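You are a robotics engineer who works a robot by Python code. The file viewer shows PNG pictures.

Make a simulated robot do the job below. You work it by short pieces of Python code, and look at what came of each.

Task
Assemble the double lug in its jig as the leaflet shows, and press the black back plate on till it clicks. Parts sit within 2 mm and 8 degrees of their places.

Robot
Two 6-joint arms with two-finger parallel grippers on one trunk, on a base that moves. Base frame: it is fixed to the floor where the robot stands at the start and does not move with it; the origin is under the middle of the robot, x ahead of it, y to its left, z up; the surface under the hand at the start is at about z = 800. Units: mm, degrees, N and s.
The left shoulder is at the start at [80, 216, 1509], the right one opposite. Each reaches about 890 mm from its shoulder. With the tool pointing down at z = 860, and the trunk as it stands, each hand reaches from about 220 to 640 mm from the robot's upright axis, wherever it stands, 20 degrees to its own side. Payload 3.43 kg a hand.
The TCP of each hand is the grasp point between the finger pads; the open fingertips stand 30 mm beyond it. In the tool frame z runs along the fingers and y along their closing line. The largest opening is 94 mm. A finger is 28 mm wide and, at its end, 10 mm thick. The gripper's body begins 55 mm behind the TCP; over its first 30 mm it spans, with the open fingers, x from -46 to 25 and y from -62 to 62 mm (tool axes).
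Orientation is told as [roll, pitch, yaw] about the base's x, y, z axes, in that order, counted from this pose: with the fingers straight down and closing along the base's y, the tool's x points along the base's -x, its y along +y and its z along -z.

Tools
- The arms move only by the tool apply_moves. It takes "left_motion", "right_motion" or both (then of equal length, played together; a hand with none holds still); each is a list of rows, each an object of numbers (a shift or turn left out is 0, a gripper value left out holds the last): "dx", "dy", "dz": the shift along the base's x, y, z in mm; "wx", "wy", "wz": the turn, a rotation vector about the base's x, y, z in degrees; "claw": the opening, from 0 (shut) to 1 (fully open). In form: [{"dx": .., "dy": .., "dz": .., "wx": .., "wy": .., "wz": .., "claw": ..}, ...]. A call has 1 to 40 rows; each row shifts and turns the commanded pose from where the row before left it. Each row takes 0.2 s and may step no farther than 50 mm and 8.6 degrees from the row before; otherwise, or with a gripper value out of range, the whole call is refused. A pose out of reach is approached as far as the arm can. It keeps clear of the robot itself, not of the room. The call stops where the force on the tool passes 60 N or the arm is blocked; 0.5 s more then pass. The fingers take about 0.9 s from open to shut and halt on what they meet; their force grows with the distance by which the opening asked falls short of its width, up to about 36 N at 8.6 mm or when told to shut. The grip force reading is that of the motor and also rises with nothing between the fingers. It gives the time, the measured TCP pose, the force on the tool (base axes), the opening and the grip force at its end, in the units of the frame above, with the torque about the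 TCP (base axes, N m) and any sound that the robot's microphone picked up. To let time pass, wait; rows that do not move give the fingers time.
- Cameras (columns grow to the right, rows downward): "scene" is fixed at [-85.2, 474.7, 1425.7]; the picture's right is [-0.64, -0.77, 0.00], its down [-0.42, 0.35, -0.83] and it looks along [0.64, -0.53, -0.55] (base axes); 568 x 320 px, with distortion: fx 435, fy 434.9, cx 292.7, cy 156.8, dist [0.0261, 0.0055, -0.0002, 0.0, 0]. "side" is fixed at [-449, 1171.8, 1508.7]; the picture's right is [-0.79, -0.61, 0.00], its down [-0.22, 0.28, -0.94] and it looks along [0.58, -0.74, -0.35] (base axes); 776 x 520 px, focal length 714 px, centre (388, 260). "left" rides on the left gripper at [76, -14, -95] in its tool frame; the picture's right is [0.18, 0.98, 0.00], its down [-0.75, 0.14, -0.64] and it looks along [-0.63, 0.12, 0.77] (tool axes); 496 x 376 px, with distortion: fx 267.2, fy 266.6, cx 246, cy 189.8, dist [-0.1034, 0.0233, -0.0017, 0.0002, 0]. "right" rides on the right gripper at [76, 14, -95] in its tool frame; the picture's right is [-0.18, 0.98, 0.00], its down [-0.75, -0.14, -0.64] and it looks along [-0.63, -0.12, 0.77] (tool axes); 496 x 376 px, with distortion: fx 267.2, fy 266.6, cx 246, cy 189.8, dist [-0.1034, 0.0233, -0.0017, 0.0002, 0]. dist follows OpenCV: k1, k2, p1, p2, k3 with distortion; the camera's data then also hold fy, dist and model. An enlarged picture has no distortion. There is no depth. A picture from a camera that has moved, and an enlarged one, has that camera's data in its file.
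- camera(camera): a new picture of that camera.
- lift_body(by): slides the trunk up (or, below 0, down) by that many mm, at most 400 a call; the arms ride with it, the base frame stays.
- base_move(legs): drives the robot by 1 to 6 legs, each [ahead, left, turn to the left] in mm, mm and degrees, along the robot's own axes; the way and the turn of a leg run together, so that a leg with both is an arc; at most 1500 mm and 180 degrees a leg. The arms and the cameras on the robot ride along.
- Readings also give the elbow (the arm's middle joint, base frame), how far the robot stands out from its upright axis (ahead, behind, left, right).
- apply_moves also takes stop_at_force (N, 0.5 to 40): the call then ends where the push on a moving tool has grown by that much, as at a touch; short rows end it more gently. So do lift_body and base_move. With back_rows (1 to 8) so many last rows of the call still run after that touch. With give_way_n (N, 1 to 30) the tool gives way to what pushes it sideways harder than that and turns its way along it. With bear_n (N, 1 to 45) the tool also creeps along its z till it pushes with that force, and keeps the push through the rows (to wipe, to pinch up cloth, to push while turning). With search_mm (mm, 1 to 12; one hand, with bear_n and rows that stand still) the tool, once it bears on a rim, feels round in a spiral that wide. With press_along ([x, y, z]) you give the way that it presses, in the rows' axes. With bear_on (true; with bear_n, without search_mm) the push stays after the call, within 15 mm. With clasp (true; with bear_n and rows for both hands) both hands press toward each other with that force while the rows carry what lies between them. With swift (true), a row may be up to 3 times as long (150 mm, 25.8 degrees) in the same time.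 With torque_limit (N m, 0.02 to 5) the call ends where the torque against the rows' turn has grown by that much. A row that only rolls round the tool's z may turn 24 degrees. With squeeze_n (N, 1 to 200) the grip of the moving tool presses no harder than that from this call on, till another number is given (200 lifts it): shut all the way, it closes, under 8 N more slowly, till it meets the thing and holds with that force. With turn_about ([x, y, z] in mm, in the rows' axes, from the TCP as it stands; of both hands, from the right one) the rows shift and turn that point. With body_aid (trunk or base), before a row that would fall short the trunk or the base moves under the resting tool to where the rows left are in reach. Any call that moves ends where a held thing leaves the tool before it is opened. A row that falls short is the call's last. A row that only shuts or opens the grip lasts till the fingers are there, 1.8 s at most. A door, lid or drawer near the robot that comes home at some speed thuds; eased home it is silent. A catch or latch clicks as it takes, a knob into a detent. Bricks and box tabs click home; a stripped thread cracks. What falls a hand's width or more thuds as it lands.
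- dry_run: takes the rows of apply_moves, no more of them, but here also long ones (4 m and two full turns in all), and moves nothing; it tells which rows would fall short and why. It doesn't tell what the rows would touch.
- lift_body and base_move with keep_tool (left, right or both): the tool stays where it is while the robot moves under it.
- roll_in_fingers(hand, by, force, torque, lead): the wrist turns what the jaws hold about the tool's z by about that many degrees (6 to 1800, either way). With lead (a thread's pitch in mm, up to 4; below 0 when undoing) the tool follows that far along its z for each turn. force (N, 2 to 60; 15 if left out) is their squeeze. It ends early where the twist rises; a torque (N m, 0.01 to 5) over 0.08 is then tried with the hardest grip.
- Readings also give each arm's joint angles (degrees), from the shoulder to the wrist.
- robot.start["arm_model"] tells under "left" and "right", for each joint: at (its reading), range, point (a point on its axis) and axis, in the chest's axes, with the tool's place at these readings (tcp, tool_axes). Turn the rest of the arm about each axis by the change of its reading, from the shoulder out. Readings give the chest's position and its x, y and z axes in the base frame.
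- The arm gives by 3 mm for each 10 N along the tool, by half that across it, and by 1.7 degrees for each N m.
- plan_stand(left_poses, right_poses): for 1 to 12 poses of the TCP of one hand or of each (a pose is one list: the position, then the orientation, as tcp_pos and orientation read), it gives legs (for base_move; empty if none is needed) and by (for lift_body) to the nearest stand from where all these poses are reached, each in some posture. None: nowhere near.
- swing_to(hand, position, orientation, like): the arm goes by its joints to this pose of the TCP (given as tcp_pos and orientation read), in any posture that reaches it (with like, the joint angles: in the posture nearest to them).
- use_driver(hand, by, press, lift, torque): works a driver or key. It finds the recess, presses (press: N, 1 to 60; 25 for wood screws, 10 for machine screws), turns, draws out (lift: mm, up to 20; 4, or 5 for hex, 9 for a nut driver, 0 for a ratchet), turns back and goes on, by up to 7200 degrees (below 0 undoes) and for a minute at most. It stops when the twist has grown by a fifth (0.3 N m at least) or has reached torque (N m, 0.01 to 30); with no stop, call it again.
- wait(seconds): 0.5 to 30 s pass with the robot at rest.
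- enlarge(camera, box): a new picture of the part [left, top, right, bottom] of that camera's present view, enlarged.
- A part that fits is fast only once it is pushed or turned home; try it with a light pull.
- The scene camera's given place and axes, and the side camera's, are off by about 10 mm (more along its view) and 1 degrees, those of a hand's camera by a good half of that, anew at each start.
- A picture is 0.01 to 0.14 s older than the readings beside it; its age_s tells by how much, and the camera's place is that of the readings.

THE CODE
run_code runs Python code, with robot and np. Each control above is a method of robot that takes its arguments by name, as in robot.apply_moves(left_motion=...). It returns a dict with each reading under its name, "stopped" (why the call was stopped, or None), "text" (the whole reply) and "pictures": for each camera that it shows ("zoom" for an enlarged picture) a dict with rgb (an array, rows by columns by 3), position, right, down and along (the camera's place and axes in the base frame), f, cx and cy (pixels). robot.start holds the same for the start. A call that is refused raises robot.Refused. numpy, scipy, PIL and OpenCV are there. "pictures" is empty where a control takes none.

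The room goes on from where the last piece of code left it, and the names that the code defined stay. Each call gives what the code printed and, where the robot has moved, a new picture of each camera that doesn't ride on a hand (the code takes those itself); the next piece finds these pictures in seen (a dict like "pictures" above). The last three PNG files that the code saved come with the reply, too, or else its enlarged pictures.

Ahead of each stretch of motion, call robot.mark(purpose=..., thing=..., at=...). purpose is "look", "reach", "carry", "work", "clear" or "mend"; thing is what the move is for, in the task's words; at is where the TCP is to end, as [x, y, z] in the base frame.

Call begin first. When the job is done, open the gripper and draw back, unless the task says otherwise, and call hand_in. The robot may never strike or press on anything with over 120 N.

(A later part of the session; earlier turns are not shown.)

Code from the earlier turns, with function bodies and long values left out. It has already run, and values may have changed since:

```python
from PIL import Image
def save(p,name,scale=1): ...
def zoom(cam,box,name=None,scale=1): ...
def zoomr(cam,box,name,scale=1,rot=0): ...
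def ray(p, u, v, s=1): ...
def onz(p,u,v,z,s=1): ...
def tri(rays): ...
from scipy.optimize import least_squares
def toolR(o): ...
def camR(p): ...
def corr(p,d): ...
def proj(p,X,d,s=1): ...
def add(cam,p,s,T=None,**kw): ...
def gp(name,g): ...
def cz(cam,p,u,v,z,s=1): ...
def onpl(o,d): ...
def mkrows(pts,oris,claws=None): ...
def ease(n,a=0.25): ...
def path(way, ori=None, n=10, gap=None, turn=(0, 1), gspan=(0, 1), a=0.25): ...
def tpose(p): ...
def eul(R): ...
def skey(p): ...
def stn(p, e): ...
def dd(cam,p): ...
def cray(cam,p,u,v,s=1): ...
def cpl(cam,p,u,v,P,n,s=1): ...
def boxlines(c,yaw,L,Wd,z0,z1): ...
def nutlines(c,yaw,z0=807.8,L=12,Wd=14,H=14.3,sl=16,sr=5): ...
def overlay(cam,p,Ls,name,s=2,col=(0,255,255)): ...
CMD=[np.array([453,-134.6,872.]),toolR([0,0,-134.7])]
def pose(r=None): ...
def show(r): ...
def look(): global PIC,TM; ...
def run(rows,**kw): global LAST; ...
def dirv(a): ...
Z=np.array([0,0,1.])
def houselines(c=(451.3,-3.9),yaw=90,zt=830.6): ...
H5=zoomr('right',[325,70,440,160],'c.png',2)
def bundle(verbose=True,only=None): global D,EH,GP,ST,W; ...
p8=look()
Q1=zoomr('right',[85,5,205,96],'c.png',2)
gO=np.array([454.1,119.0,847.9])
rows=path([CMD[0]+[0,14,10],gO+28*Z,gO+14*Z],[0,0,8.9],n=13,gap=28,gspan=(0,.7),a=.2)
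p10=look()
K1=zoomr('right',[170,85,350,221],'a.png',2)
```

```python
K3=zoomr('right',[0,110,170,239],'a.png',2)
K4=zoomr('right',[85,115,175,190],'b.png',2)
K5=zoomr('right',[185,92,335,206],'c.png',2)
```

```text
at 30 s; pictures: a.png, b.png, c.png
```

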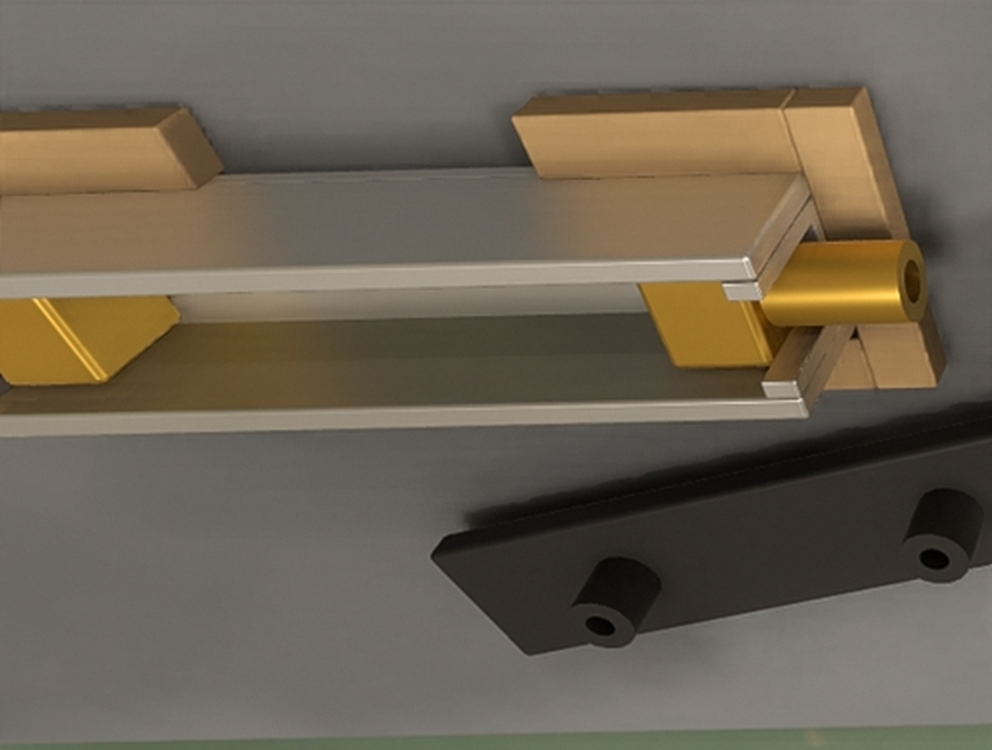

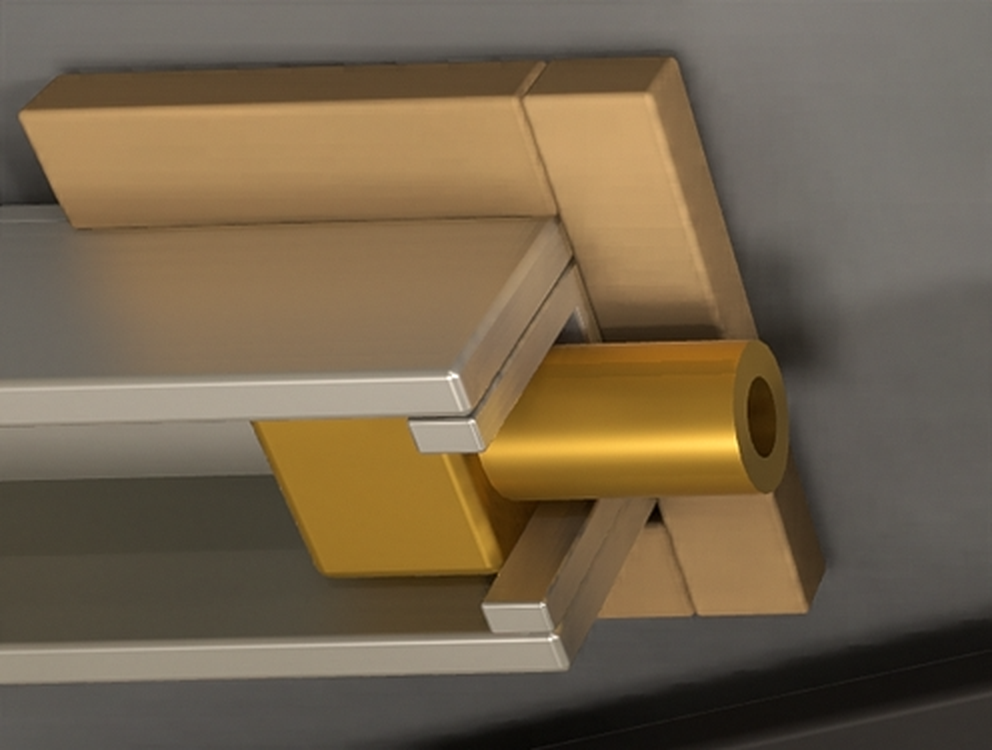

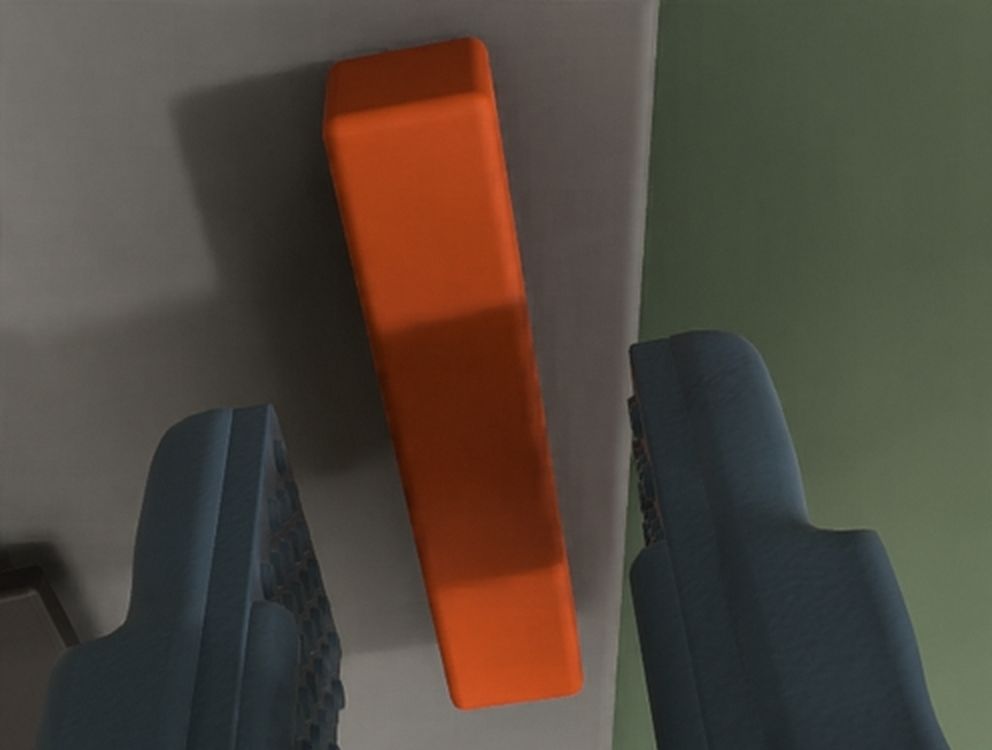

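```python
add('right',K4,2,hC=(457,372),hD=(570,670),pC=(420,453),pC2=(486,451),pD=(482,604),pD2=(545,602),jC=(650,93),jD=(810,614),j2=(19,112))
add('right',K3,2,j1=(157,125),b1=(600,625),b2=(934,558),q1=(430,555),q4=(527,657))
add('right',K5,2,o3=(323,125),o4=(495,93),o1=(583,693),o2=(455,712))
add('right',Q1,2,q1=(412,115),q4=(147,272),b1=(482,614))
add('right',p8,2,b2=(382,312),q3=(398,362),mC=(650,424),mD=(329,465))
add('right',p10,2,mC=(572,138),mD=(553,477))
bundle(only=('h','p','q','o','b','j'))
for uv in [(104,383),(44,300),(676,368),(638,285)]: print(cz('right',K3,*uv,826,2))
print(cz('right',K3,181,321,812.3,2))
for uv in [(251,421),(322,577),(503,572),(450,455)]: print(cz('right',K4,*uv,825.9,2))
for uv in [(487,614),(672,495)]: print(cz('right',H5,*uv,825.9,2))
```

```text
cost 71.69720374937098 561
{'scene': array([  1.32,  12.  , -18.7 ,   0.12,  -0.13,  -1.07]), 'side': array([-0.12, -5.55, -5.6 ,  0.53, -0.74,  0.44]), 'right': array([-5.83, -9.51, -4.12, -0.09, -0.15,  0.03]), 'left': array([ 6.05,  0.86,  6.05,  0.65, -0.35, -0.39])}
[ 13.72  47.95  30.    24.34  39.45  21.63 -64.15] [-0.13  0.09 -0.09  0.68 -0.38  0.1 ]
[array([-0.15, -0.11, -0.61, -0.07, -0.  , -0.1 ]), array([ 0.51,  0.49, -0.18,  0.02, -0.03, -0.01]), array([ 0.78, -0.37,  0.  , -0.  , -0.  ,  0.  ]), array([-0.5 ,  0.23,  0.4 ,  0.01, -0.02,  0.02]), array([ 0.47, -0.03,  0.41,  0.15,  0.07,  0.01]), array([ 0.2 ,  0.35, -0.05,  0.01, -0.  ,  0.  ]), array([ 0.04, -0.35, -0.27, -0.02,  0.04,  0.1 ]), array([-0.38,  0.34,  0.28,  0.03, -0.01, -0.01])]
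b1 [500.7    3.77 825.47]
b2 [489.45  52.47 825.45]
hA [440.35 -53.86 830.09]
hB [461.87 -53.81 830.04]
hC [440.59  45.63 830.06]
hD [461.96  45.85 830.08]
j1 [432.05 -24.28 813.06]
j2 [431.85  16.16 813.05]
jA [431.95 -62.32 813.06]
jB [470.74 -62.36 813.06]
jC [432.03  54.06 813.05]
jD [470.61  54.39 813.04]
o1 [485.05 130.46 821.18]
o2 [487.36 117.23 821.15]
o3 [422.75 107.33 821.15]
o4 [420.32 120.77 821.21]
pA [445.66 -50.13 830.11]
pA2 [445.58 -53.9  830.12]
pB [456.61 -50.13 830.04]
pB2 [456.59 -53.92 830.07]
pC [445.8   41.82 830.06]
pC2 [445.76  45.79 830.1 ]
pD [456.86  41.9  830.07]
pD2 [456.83  45.8  830.08]
q1 [495.72 -22.74 815.92]
q2 [473.56  74.22 815.92]
q3 [494.21  79.14 815.86]
q4 [516.72 -18.18 815.92]
[457.55 -37.31 826.  ]
[446.02 -36.68 826.  ]
[457.46  30.27 826.  ]
[446.11  30.21 826.  ]
[458.19 -37.89 812.3 ]
[445.99  30.1  825.9 ]
[457.5   30.13 825.9 ]
[457.46  41.56 825.9 ]
[448.74  41.14 825.9 ]
[457.94 -38.2  825.9 ]
[444.6 -38.  825.9]
at 30 s; pictures: none, as the robot has not moved
```

```python
gO=np.array([454.6,118.8,847.4])
robot.mark(purpose='reach',thing='orange block',at=gO.tolist())
run(path([gO],[0,0,8.8],n=3,a=.4)+[dict(claw=0.0)],squeeze_n=14)
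p11=look()
L1=zoomr('right',[180,100,340,221],'a.png',2)
L2=zoomr('scene',[218,198,312,251],'b.png',2)
L3=zoomr('side',[310,295,440,382],'c.png',1.5)
```

```text
{'stopped': None, 'time': 33.0, 'tcp_pos': [454.0, 118.6, 848.0], 'orientation': [-0.1, 0.0, 8.9], 'ft_force': [-0.7, 0.8, 0.4], 'wrist_torque': [0.03, -0.01, 0.04], 'finger_gap': 13.3, 'grip_force': 10.7, 'joint angles': [-41.9, 34.9, 0.0, 27.4, -0.1, -62.3, 33.0]}
["right joints allow a turn about the tool's z of: [140.0, -200.0]"]
meas [453.72 119.7  845.35] [-0.28 -0.06  8.89] cmd [454.6 118.8 847.4] [0.  0.  8.8]
at 33 s; pictures: scene, side, a.png, b.png, c.png
```

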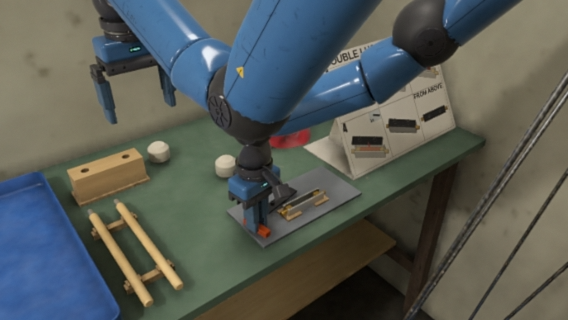

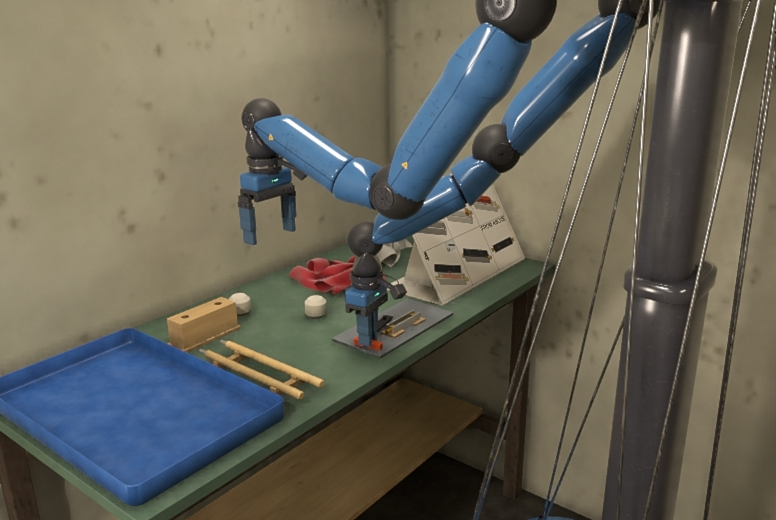

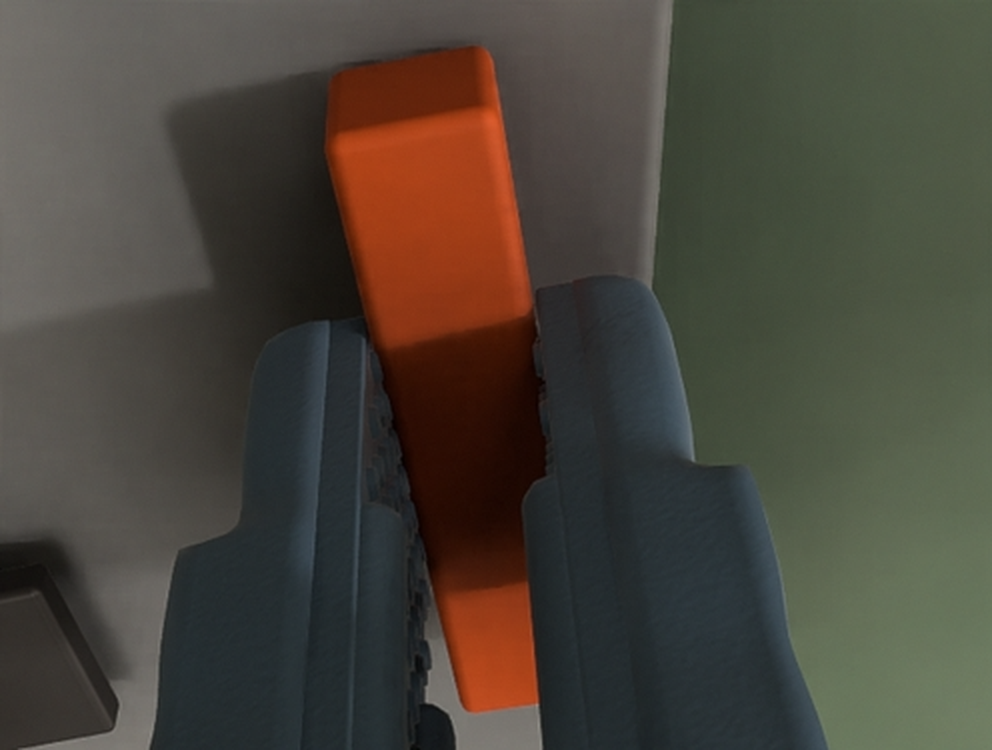

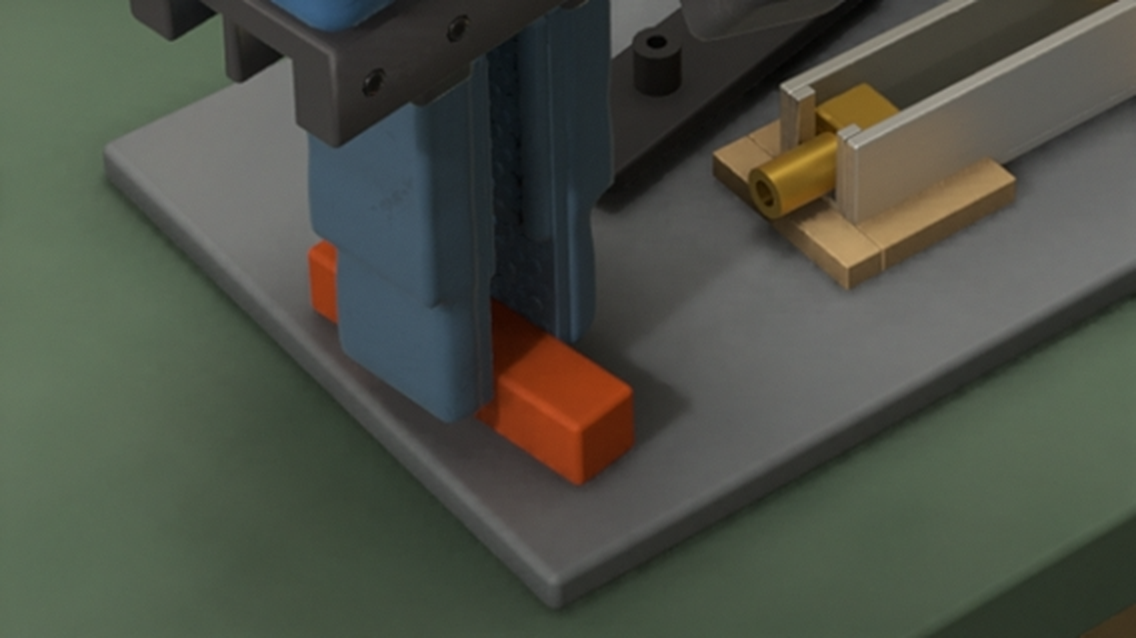

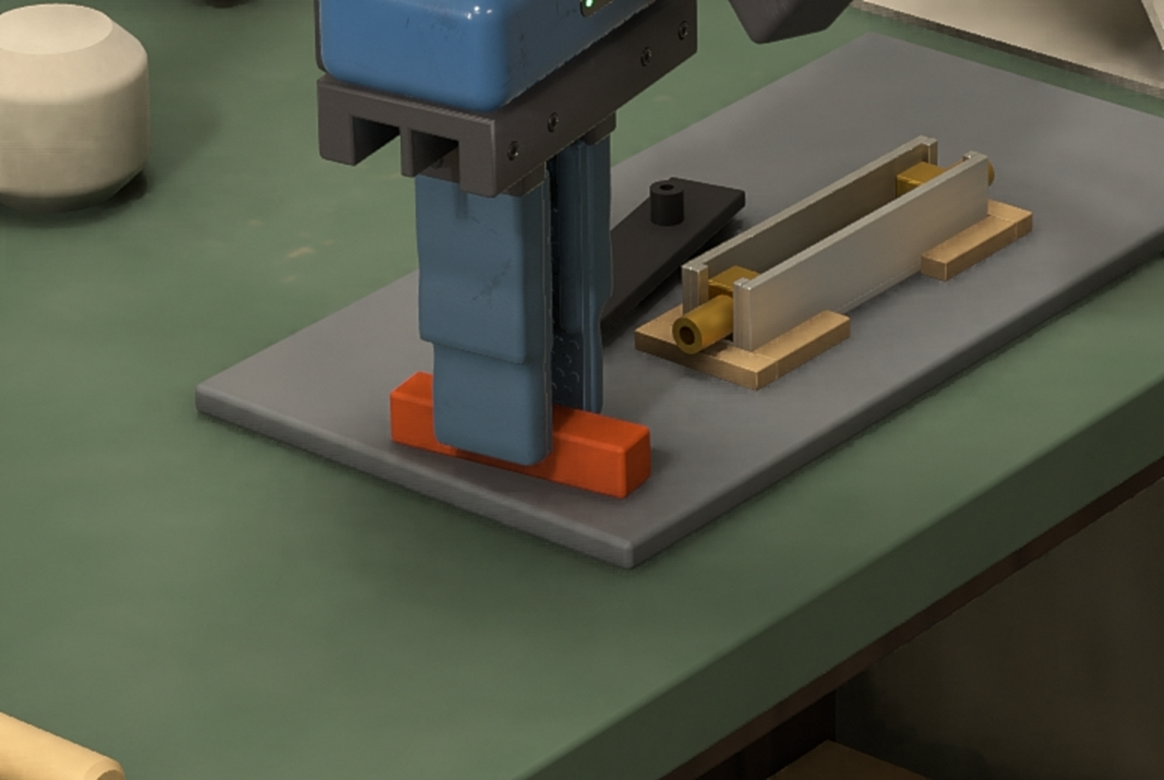

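```python
hO=np.array([451.8,-4.0,873.3])
robot.mark(purpose='carry',thing='orange block',at=[451.3,-4,861])
p0=CMD[0].copy()
run(path([p0+35*Z,p0+55*Z+[0,-15,0],hO+20*Z,hO+8*Z,hO],[0,0,89.9],n=16,turn=(.1,.92),a=.22))
```

```text
{'stopped': None, 'time': 36.5, 'tcp_pos': [450.0, -2.4, 871.3], 'orientation': [-0.1, 0.0, 89.8], 'ft_force': [0.4, 0.2, -0.7], 'wrist_torque': [0.0, 0.02, 0.02], 'finger_gap': 13.2, 'grip_force': 13.6, 'joint angles': [-29.8, 13.2, 0.0, 67.7, 0.0, -80.8, -59.9]}
["right joints allow a turn about the tool's z of: [230.0, -110.0]"]
at 36 s; pictures: scene, side
```

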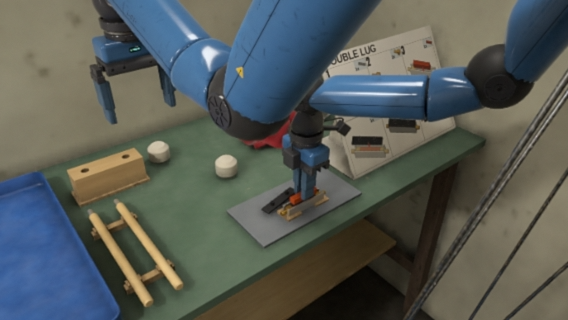

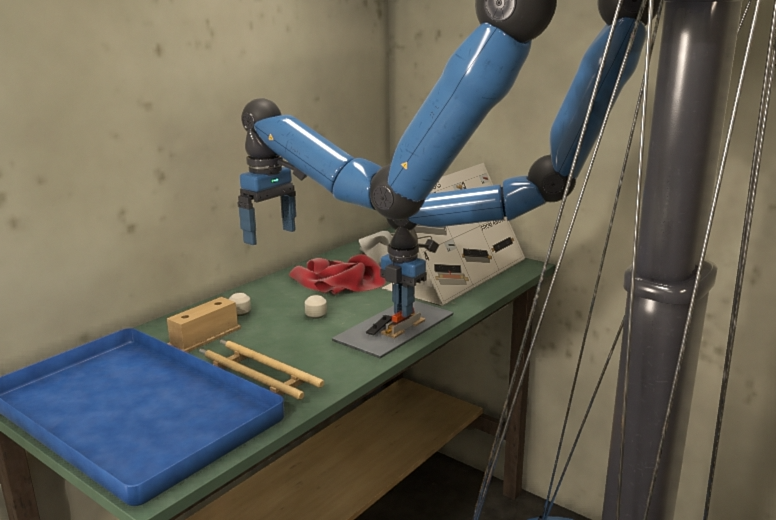

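```python
p12=look()
M1=zoomr('right',[180,70,340,191],'a.png',2)
M0=zoomr('right',[180,100,340,221],'c.png',2)
M2=zoomr('scene',[250,172,345,225],'b.png',2)
```

```text
meas [450.88  -2.13 872.41] [-0.23 -0.04 89.63] cmd [451.8  -4.  873.3] [ 0.   0.  89.9]
at 36 s; pictures: a.png, c.png, b.png
```

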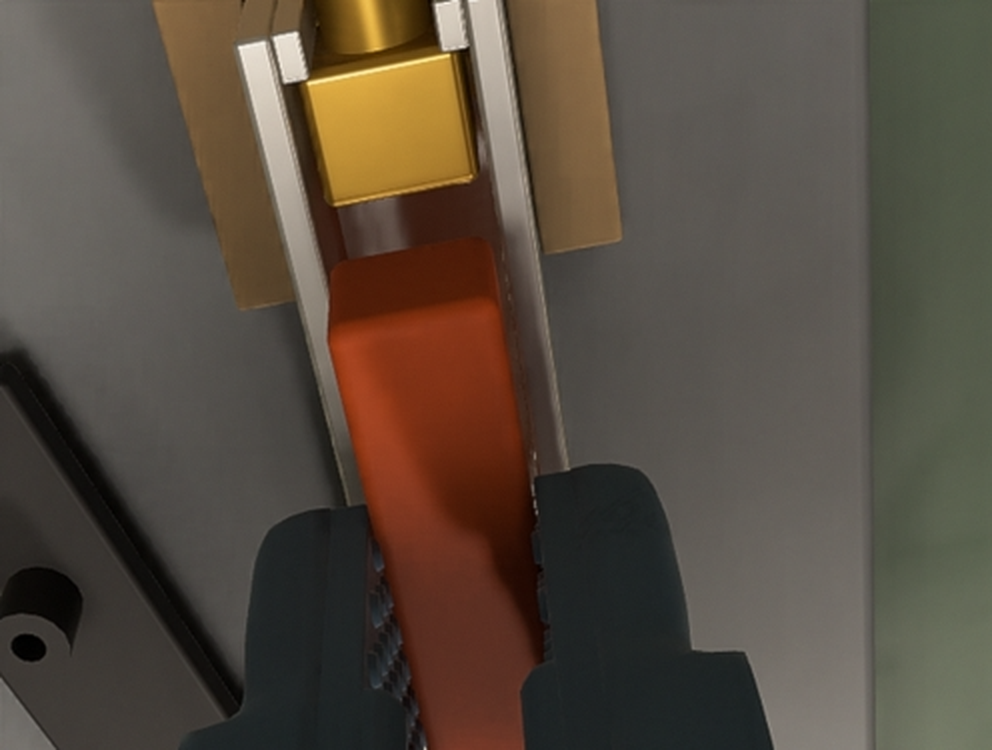

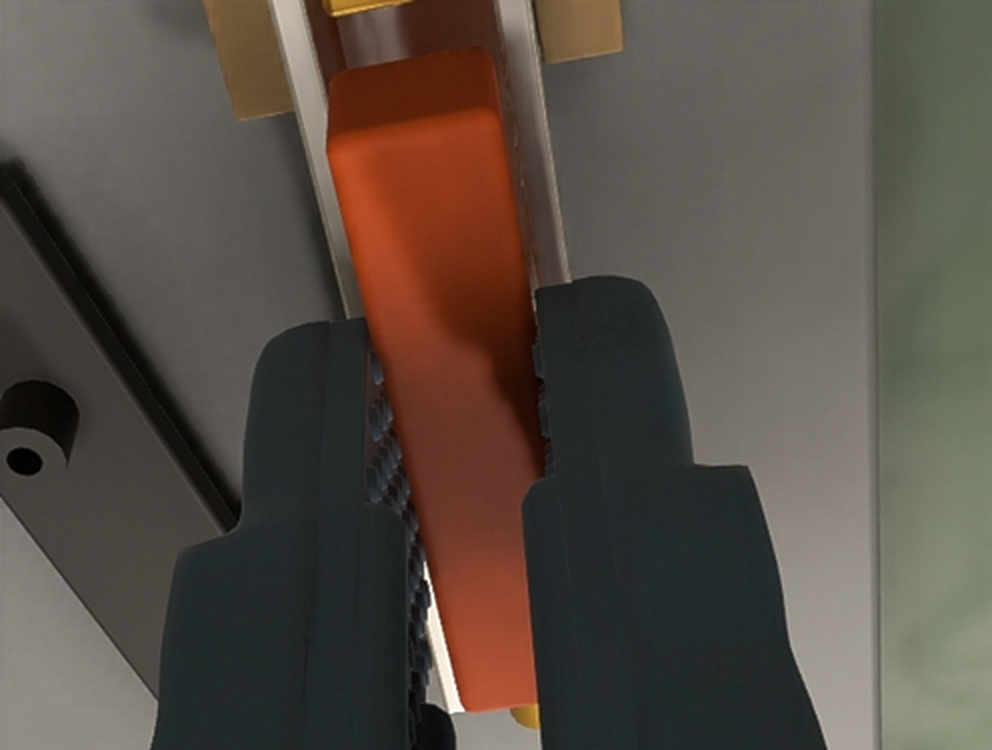

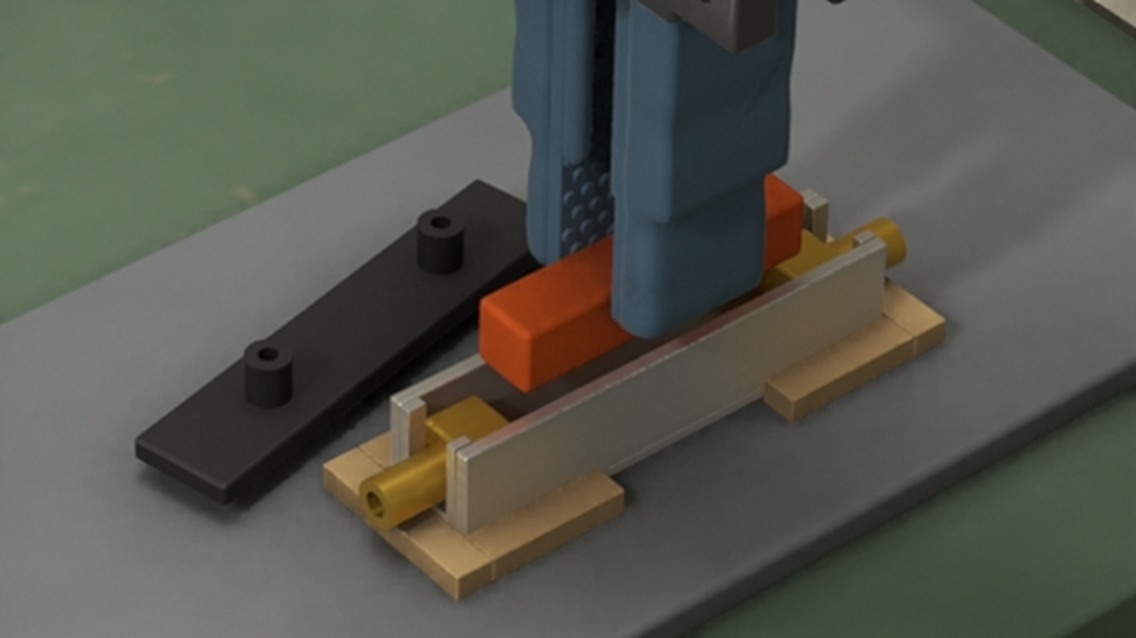

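```python
def localize(obs):
    # obs: (pic, scale, world point, u, v) of one station
    p=obs[0][0]
    def res(e):
        d=D['right']+stn(p,e); r=[e/[1,1,1,.1,.1,.1]]
        for q,s,X,u,v in obs:
            X=W[X] if isinstance(X,str) else np.array(X)
            r.append((proj(q,X,d,s)-[u,v])/np.hypot(1.5,.15*q['f']*s/np.linalg.norm(X-q['position'])))
        return np.concatenate(r)
    sol=least_squares(res,np.zeros(6)); ST[skey(p)]=sol.x
    print('station',sol.x,'cost',sol.cost,'tcp',tpose(p)[0]+sol.x[:3]); return tpose(p)[0]+sol.x[:3]
t11=localize([(L1,2,'o3',326,146),(L1,2,'o4',502,108),(L1,2,'o2',465,714),(L1,2,'q2',37,587),(L1,2,'q3',113,731)])
t12=localize([(M1,2,'hB',236,43),(M1,2,'pB',308,80),(M1,2,'pB2',299,31),(M1,2,'pA',442,52),(M1,2,'j1',622,241),(M1,2,'b1',28,647)])
zb=807.3+t12[2]-t11[2]; print(zb)
for uv in [(331,265),(492,234)]: print('bottom',cz('right',M1,*uv,zb+.1,2))
for uv in [(326,146),(502,108),(465,714)]: print('top',cz('right',M0,*uv,zb+13.9,2))
for uv in [(328,209),(481,180)]: print('nut',cz('right',M1,*uv,825.9,2))
for uv in [(479,300),(527,337),(803,198)]: print('scene top',cz('scene',M2,*uv,zb+13.9,2))
```

```text
station [-0.   -0.81  1.35 -0.02 -0.06  0.03] cost 7.82503671998366 tcp [453.72 118.89 846.7 ]
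station [ 0.17 -1.19 -0.41 -0.01 -0.    0.07] cost 2.5096260398741412 tcp [451.05  -3.32 872.  ]
832.6026871629643
bottom [458.01 -35.37 832.7 ]
bottom [443.94 -35.46 832.7 ]
top [457.73 -35.45 846.5 ]
top [443.62 -35.96 846.5 ]
top [457.7   29.38 846.5 ]
nut [458.04 -37.64 825.9 ]
nut [444.31 -37.63 825.9 ]
scene top [457.97  29.09 846.5 ]
scene top [444.67  28.94 846.5 ]
scene top [444.67 -36.14 846.5 ]
at 36 s; pictures: none, as the robot has not moved
```

```python
run([dict(dx=.35,dy=-.6,dz=-1.3),dict(dz=-3),dict(dz=-3),dict(dz=-2.5),dict(dz=-1.5)],stop_at_force=4)
p13=look()
M1=zoomr('right',[180,70,340,191],'a.png',2)
M2=zoomr('scene',[250,172,345,225],'b.png',2)
```

```text
{'stopped': None, 'time': 37.7, 'tcp_pos': [451.6, -4.0, 862.7], 'orientation': [-0.1, 0.0, 89.6], 'ft_force': [-0.4, 0.1, 3.1], 'wrist_torque': [-0.07, 0.05, -0.03], 'finger_gap': 13.2, 'grip_force': 13.6, 'joint angles': [-29.7, 13.9, 0.0, 64.8, 0.0, -78.7, -60.0]}
["right joints allow a turn about the tool's z of: [230.0, -110.0]"]
meas [451.84  -3.92 861.93] [-0.2   0.01 89.62] cmd [452.15  -4.6  862.  ] [ 0.   0.  89.9]
at 38 s; pictures: scene, side, a.png, b.png
```

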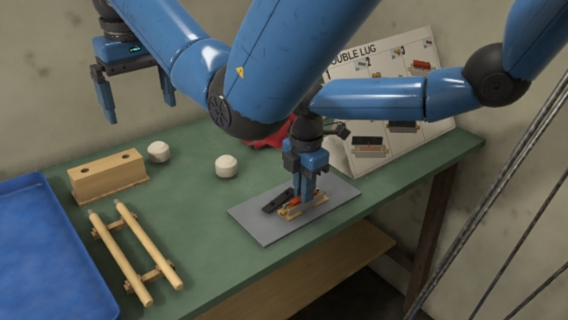

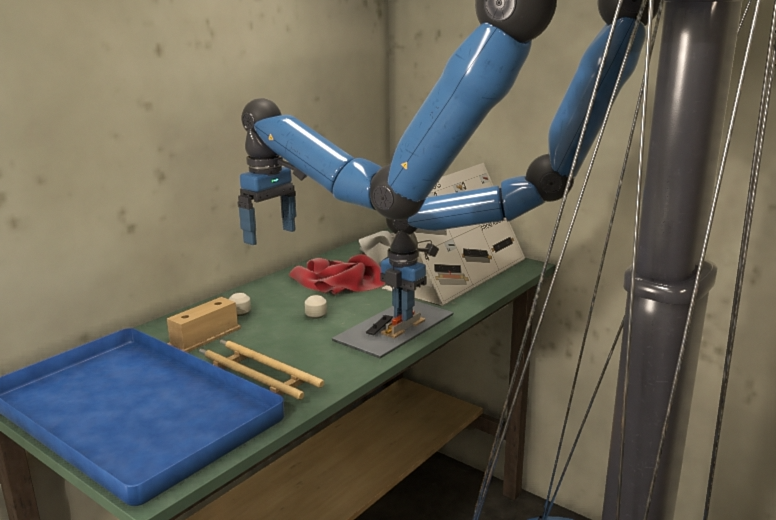

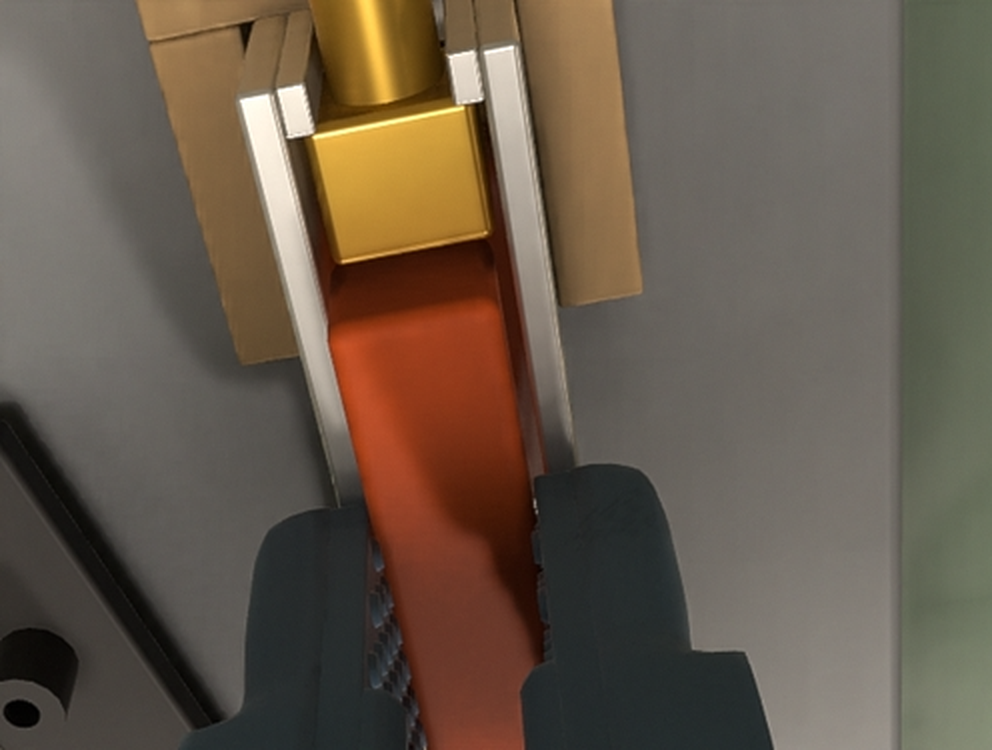

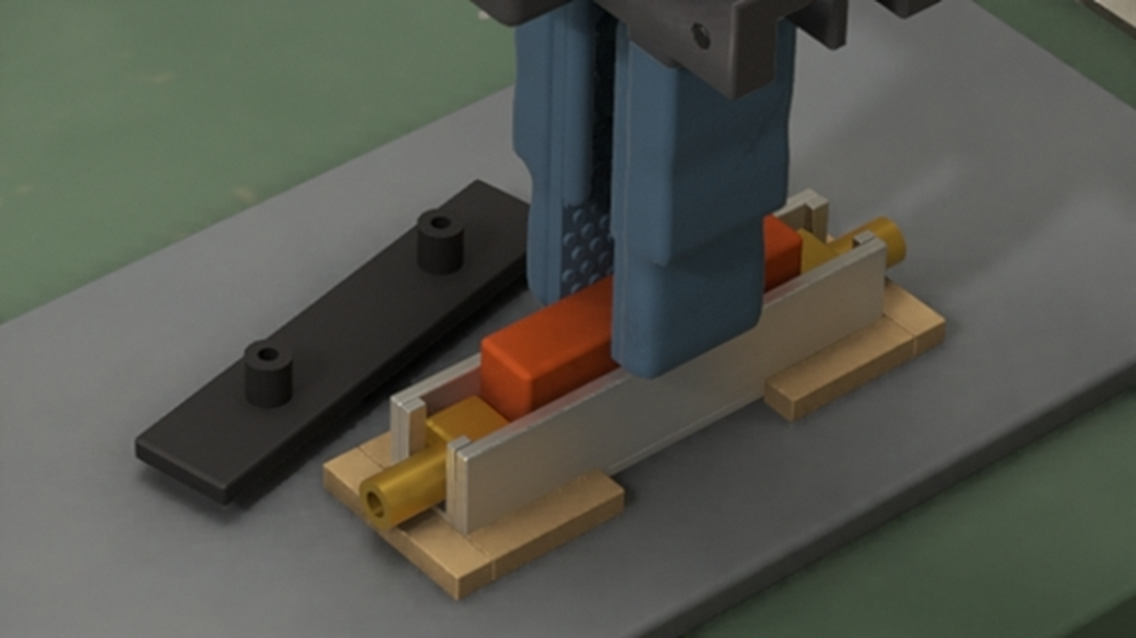

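```python
t13=localize([(M1,2,'hB',239,96),(M1,2,'hA',519,42),(M1,2,'pB',313,133),(M1,2,'pB2',304,83),(M1,2,'pA',455,104),(M1,2,'pA2',447,54),(M1,2,'j1',642,293),(M1,2,'b1',21,713)])
robot.mark(purpose='clear',thing='orange block',at=(CMD[0]+1*Z).tolist())
run([dict(dz=.7,dx=-.2),dict(claw=22/94)])
p14=look()
M1=zoomr('right',[180,70,340,191],'a.png',2)
M2=zoomr('scene',[250,172,345,225],'b.png',2)
M3=zoomr('side',[345,295,445,362],'c.png',1.5)
```

```text
station [ 0.04 -0.34 -0.17 -0.    0.    0.06] cost 2.326408665140678 tcp [451.88  -4.26 861.77]
{'stopped': None, 'time': 38.6, 'tcp_pos': [451.2, -5.0, 861.5], 'orientation': [-0.2, 0.0, 89.7], 'ft_force': [-1.1, -0.2, -0.6], 'wrist_torque': [0.0, -0.02, -0.02], 'finger_gap': 22.4, 'grip_force': 0.1, 'joint angles': [-29.6, 13.7, 0.0, 65.1, 0.0, -78.7, -60.1]}
["right joints allow a turn about the tool's z of: [230.0, -110.0]"]
meas [451.25  -4.85 861.77] [-0.13 -0.03 89.6 ] cmd [451.95  -4.6  862.7 ] [ 0.   0.  89.9]
at 39 s; pictures: scene, side, a.png, b.png, c.png
```

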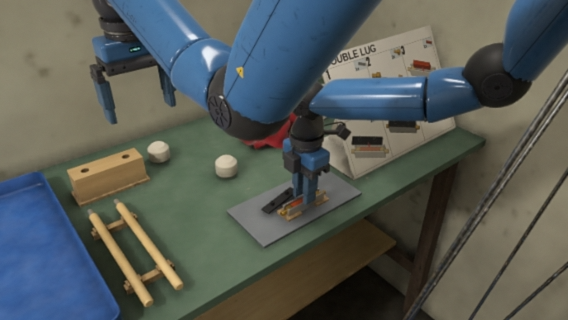

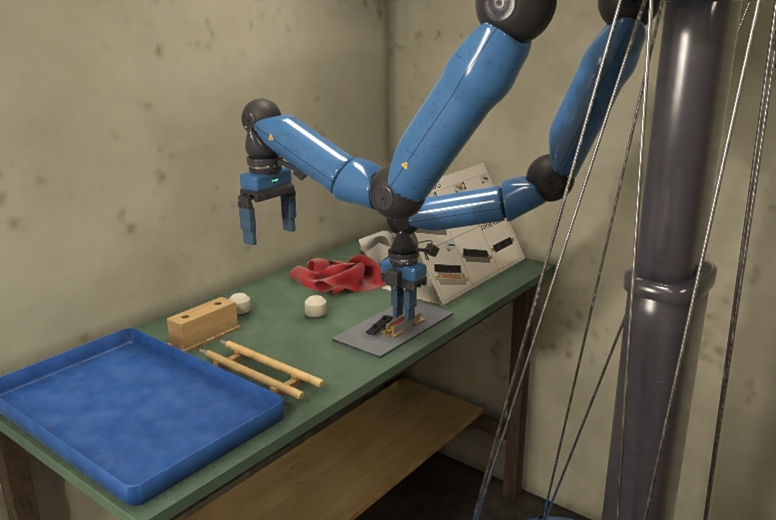

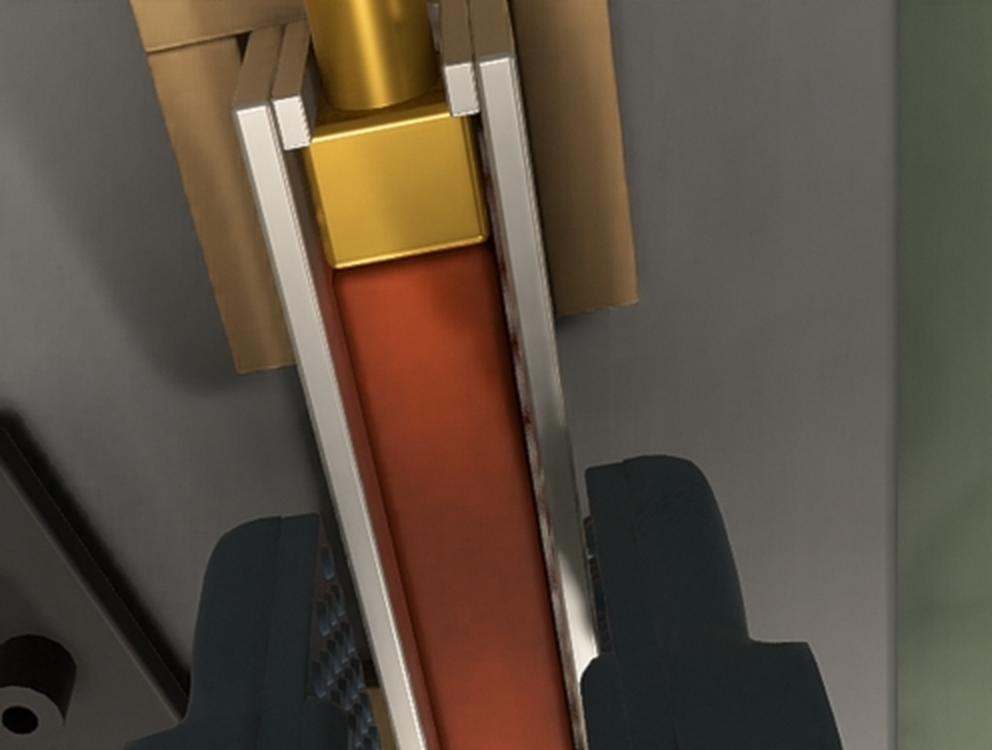

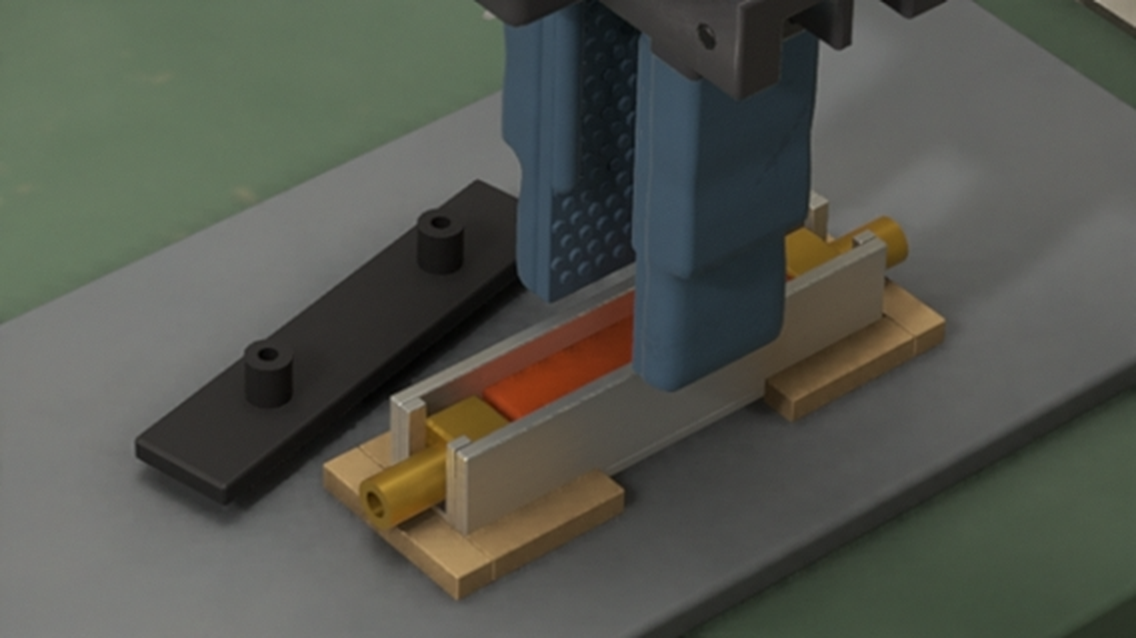

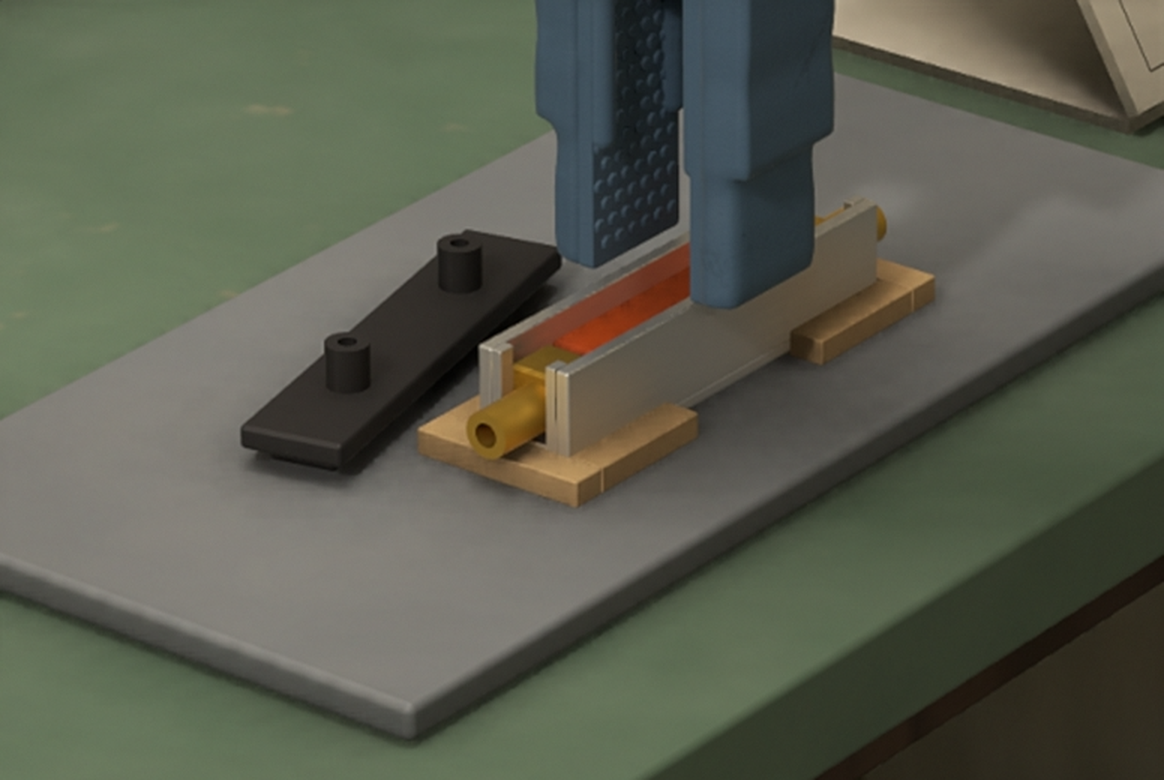

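```python
t14=localize([(M1,2,'hB',234,109),(M1,2,'hA',513,53),(M1,2,'pB',310,145),(M1,2,'pB2',301,95),(M1,2,'pA',451,116),(M1,2,'pA2',443,66),(M1,2,'j1',638,303),(M1,2,'b1',19,720)])
Rt=tpose(p14)[1]
print('model tmm',t14+Rt@[-13.72,-(11.2+.95),30])
print(tri([cray('scene',M2,552,301,2),cray('side',M3,594,268,1.5)]))
X=t14+Rt@[-13.72,-(11.2+.95),30]
print(proj(M2,X,D['scene'],2),proj(M3,X,D['side'],1.5))
for n in('hC','hD','hA','q3','q2'):print(n,proj(M2,W[n],D['scene'],2),proj(M3,W[n],D['side'],1.5))
PL=boxlines([495.05,28.1],103,100,22,811.2,816.1)+boxlines([495.05,28.1],103,90,14.5,807.4,811.2)
overlay('side',M3,PL,'a.png',2)
overlay('right',K3,PL,'b.png',2)
im=np.asarray(M3['rgb']).astype(float)[250:330,140:300]; im=np.clip((im/255)**.55*330,0,255).astype(np.uint8); Image.fromarray(im).resize((1120,560),Image.LANCZOS).save('c.png')
```

```text
station [ 0.2  -0.19 -0.15 -0.01 -0.    0.06] cost 1.3442367005492772 tcp [451.46  -5.04 861.62]
model tmm [463.77   8.61 831.66]
(array([464.8 ,   6.39, 830.85]), [0.08435728848910751, 0.08435728848924803])
[546.   304.76] [591.37 269.51]
hC [466.65 458.8 ] [568.09 373.07]
hD [390.76 397.58] [479.86 344.38]
hA [885.82 243.58] [876.37 201.29]
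q3 [134.92 441.3 ] [241.65 427.41]
q2 [225.06 489.28] [340.81 446.74]
at 39 s; pictures: a.png, b.png, c.png
```

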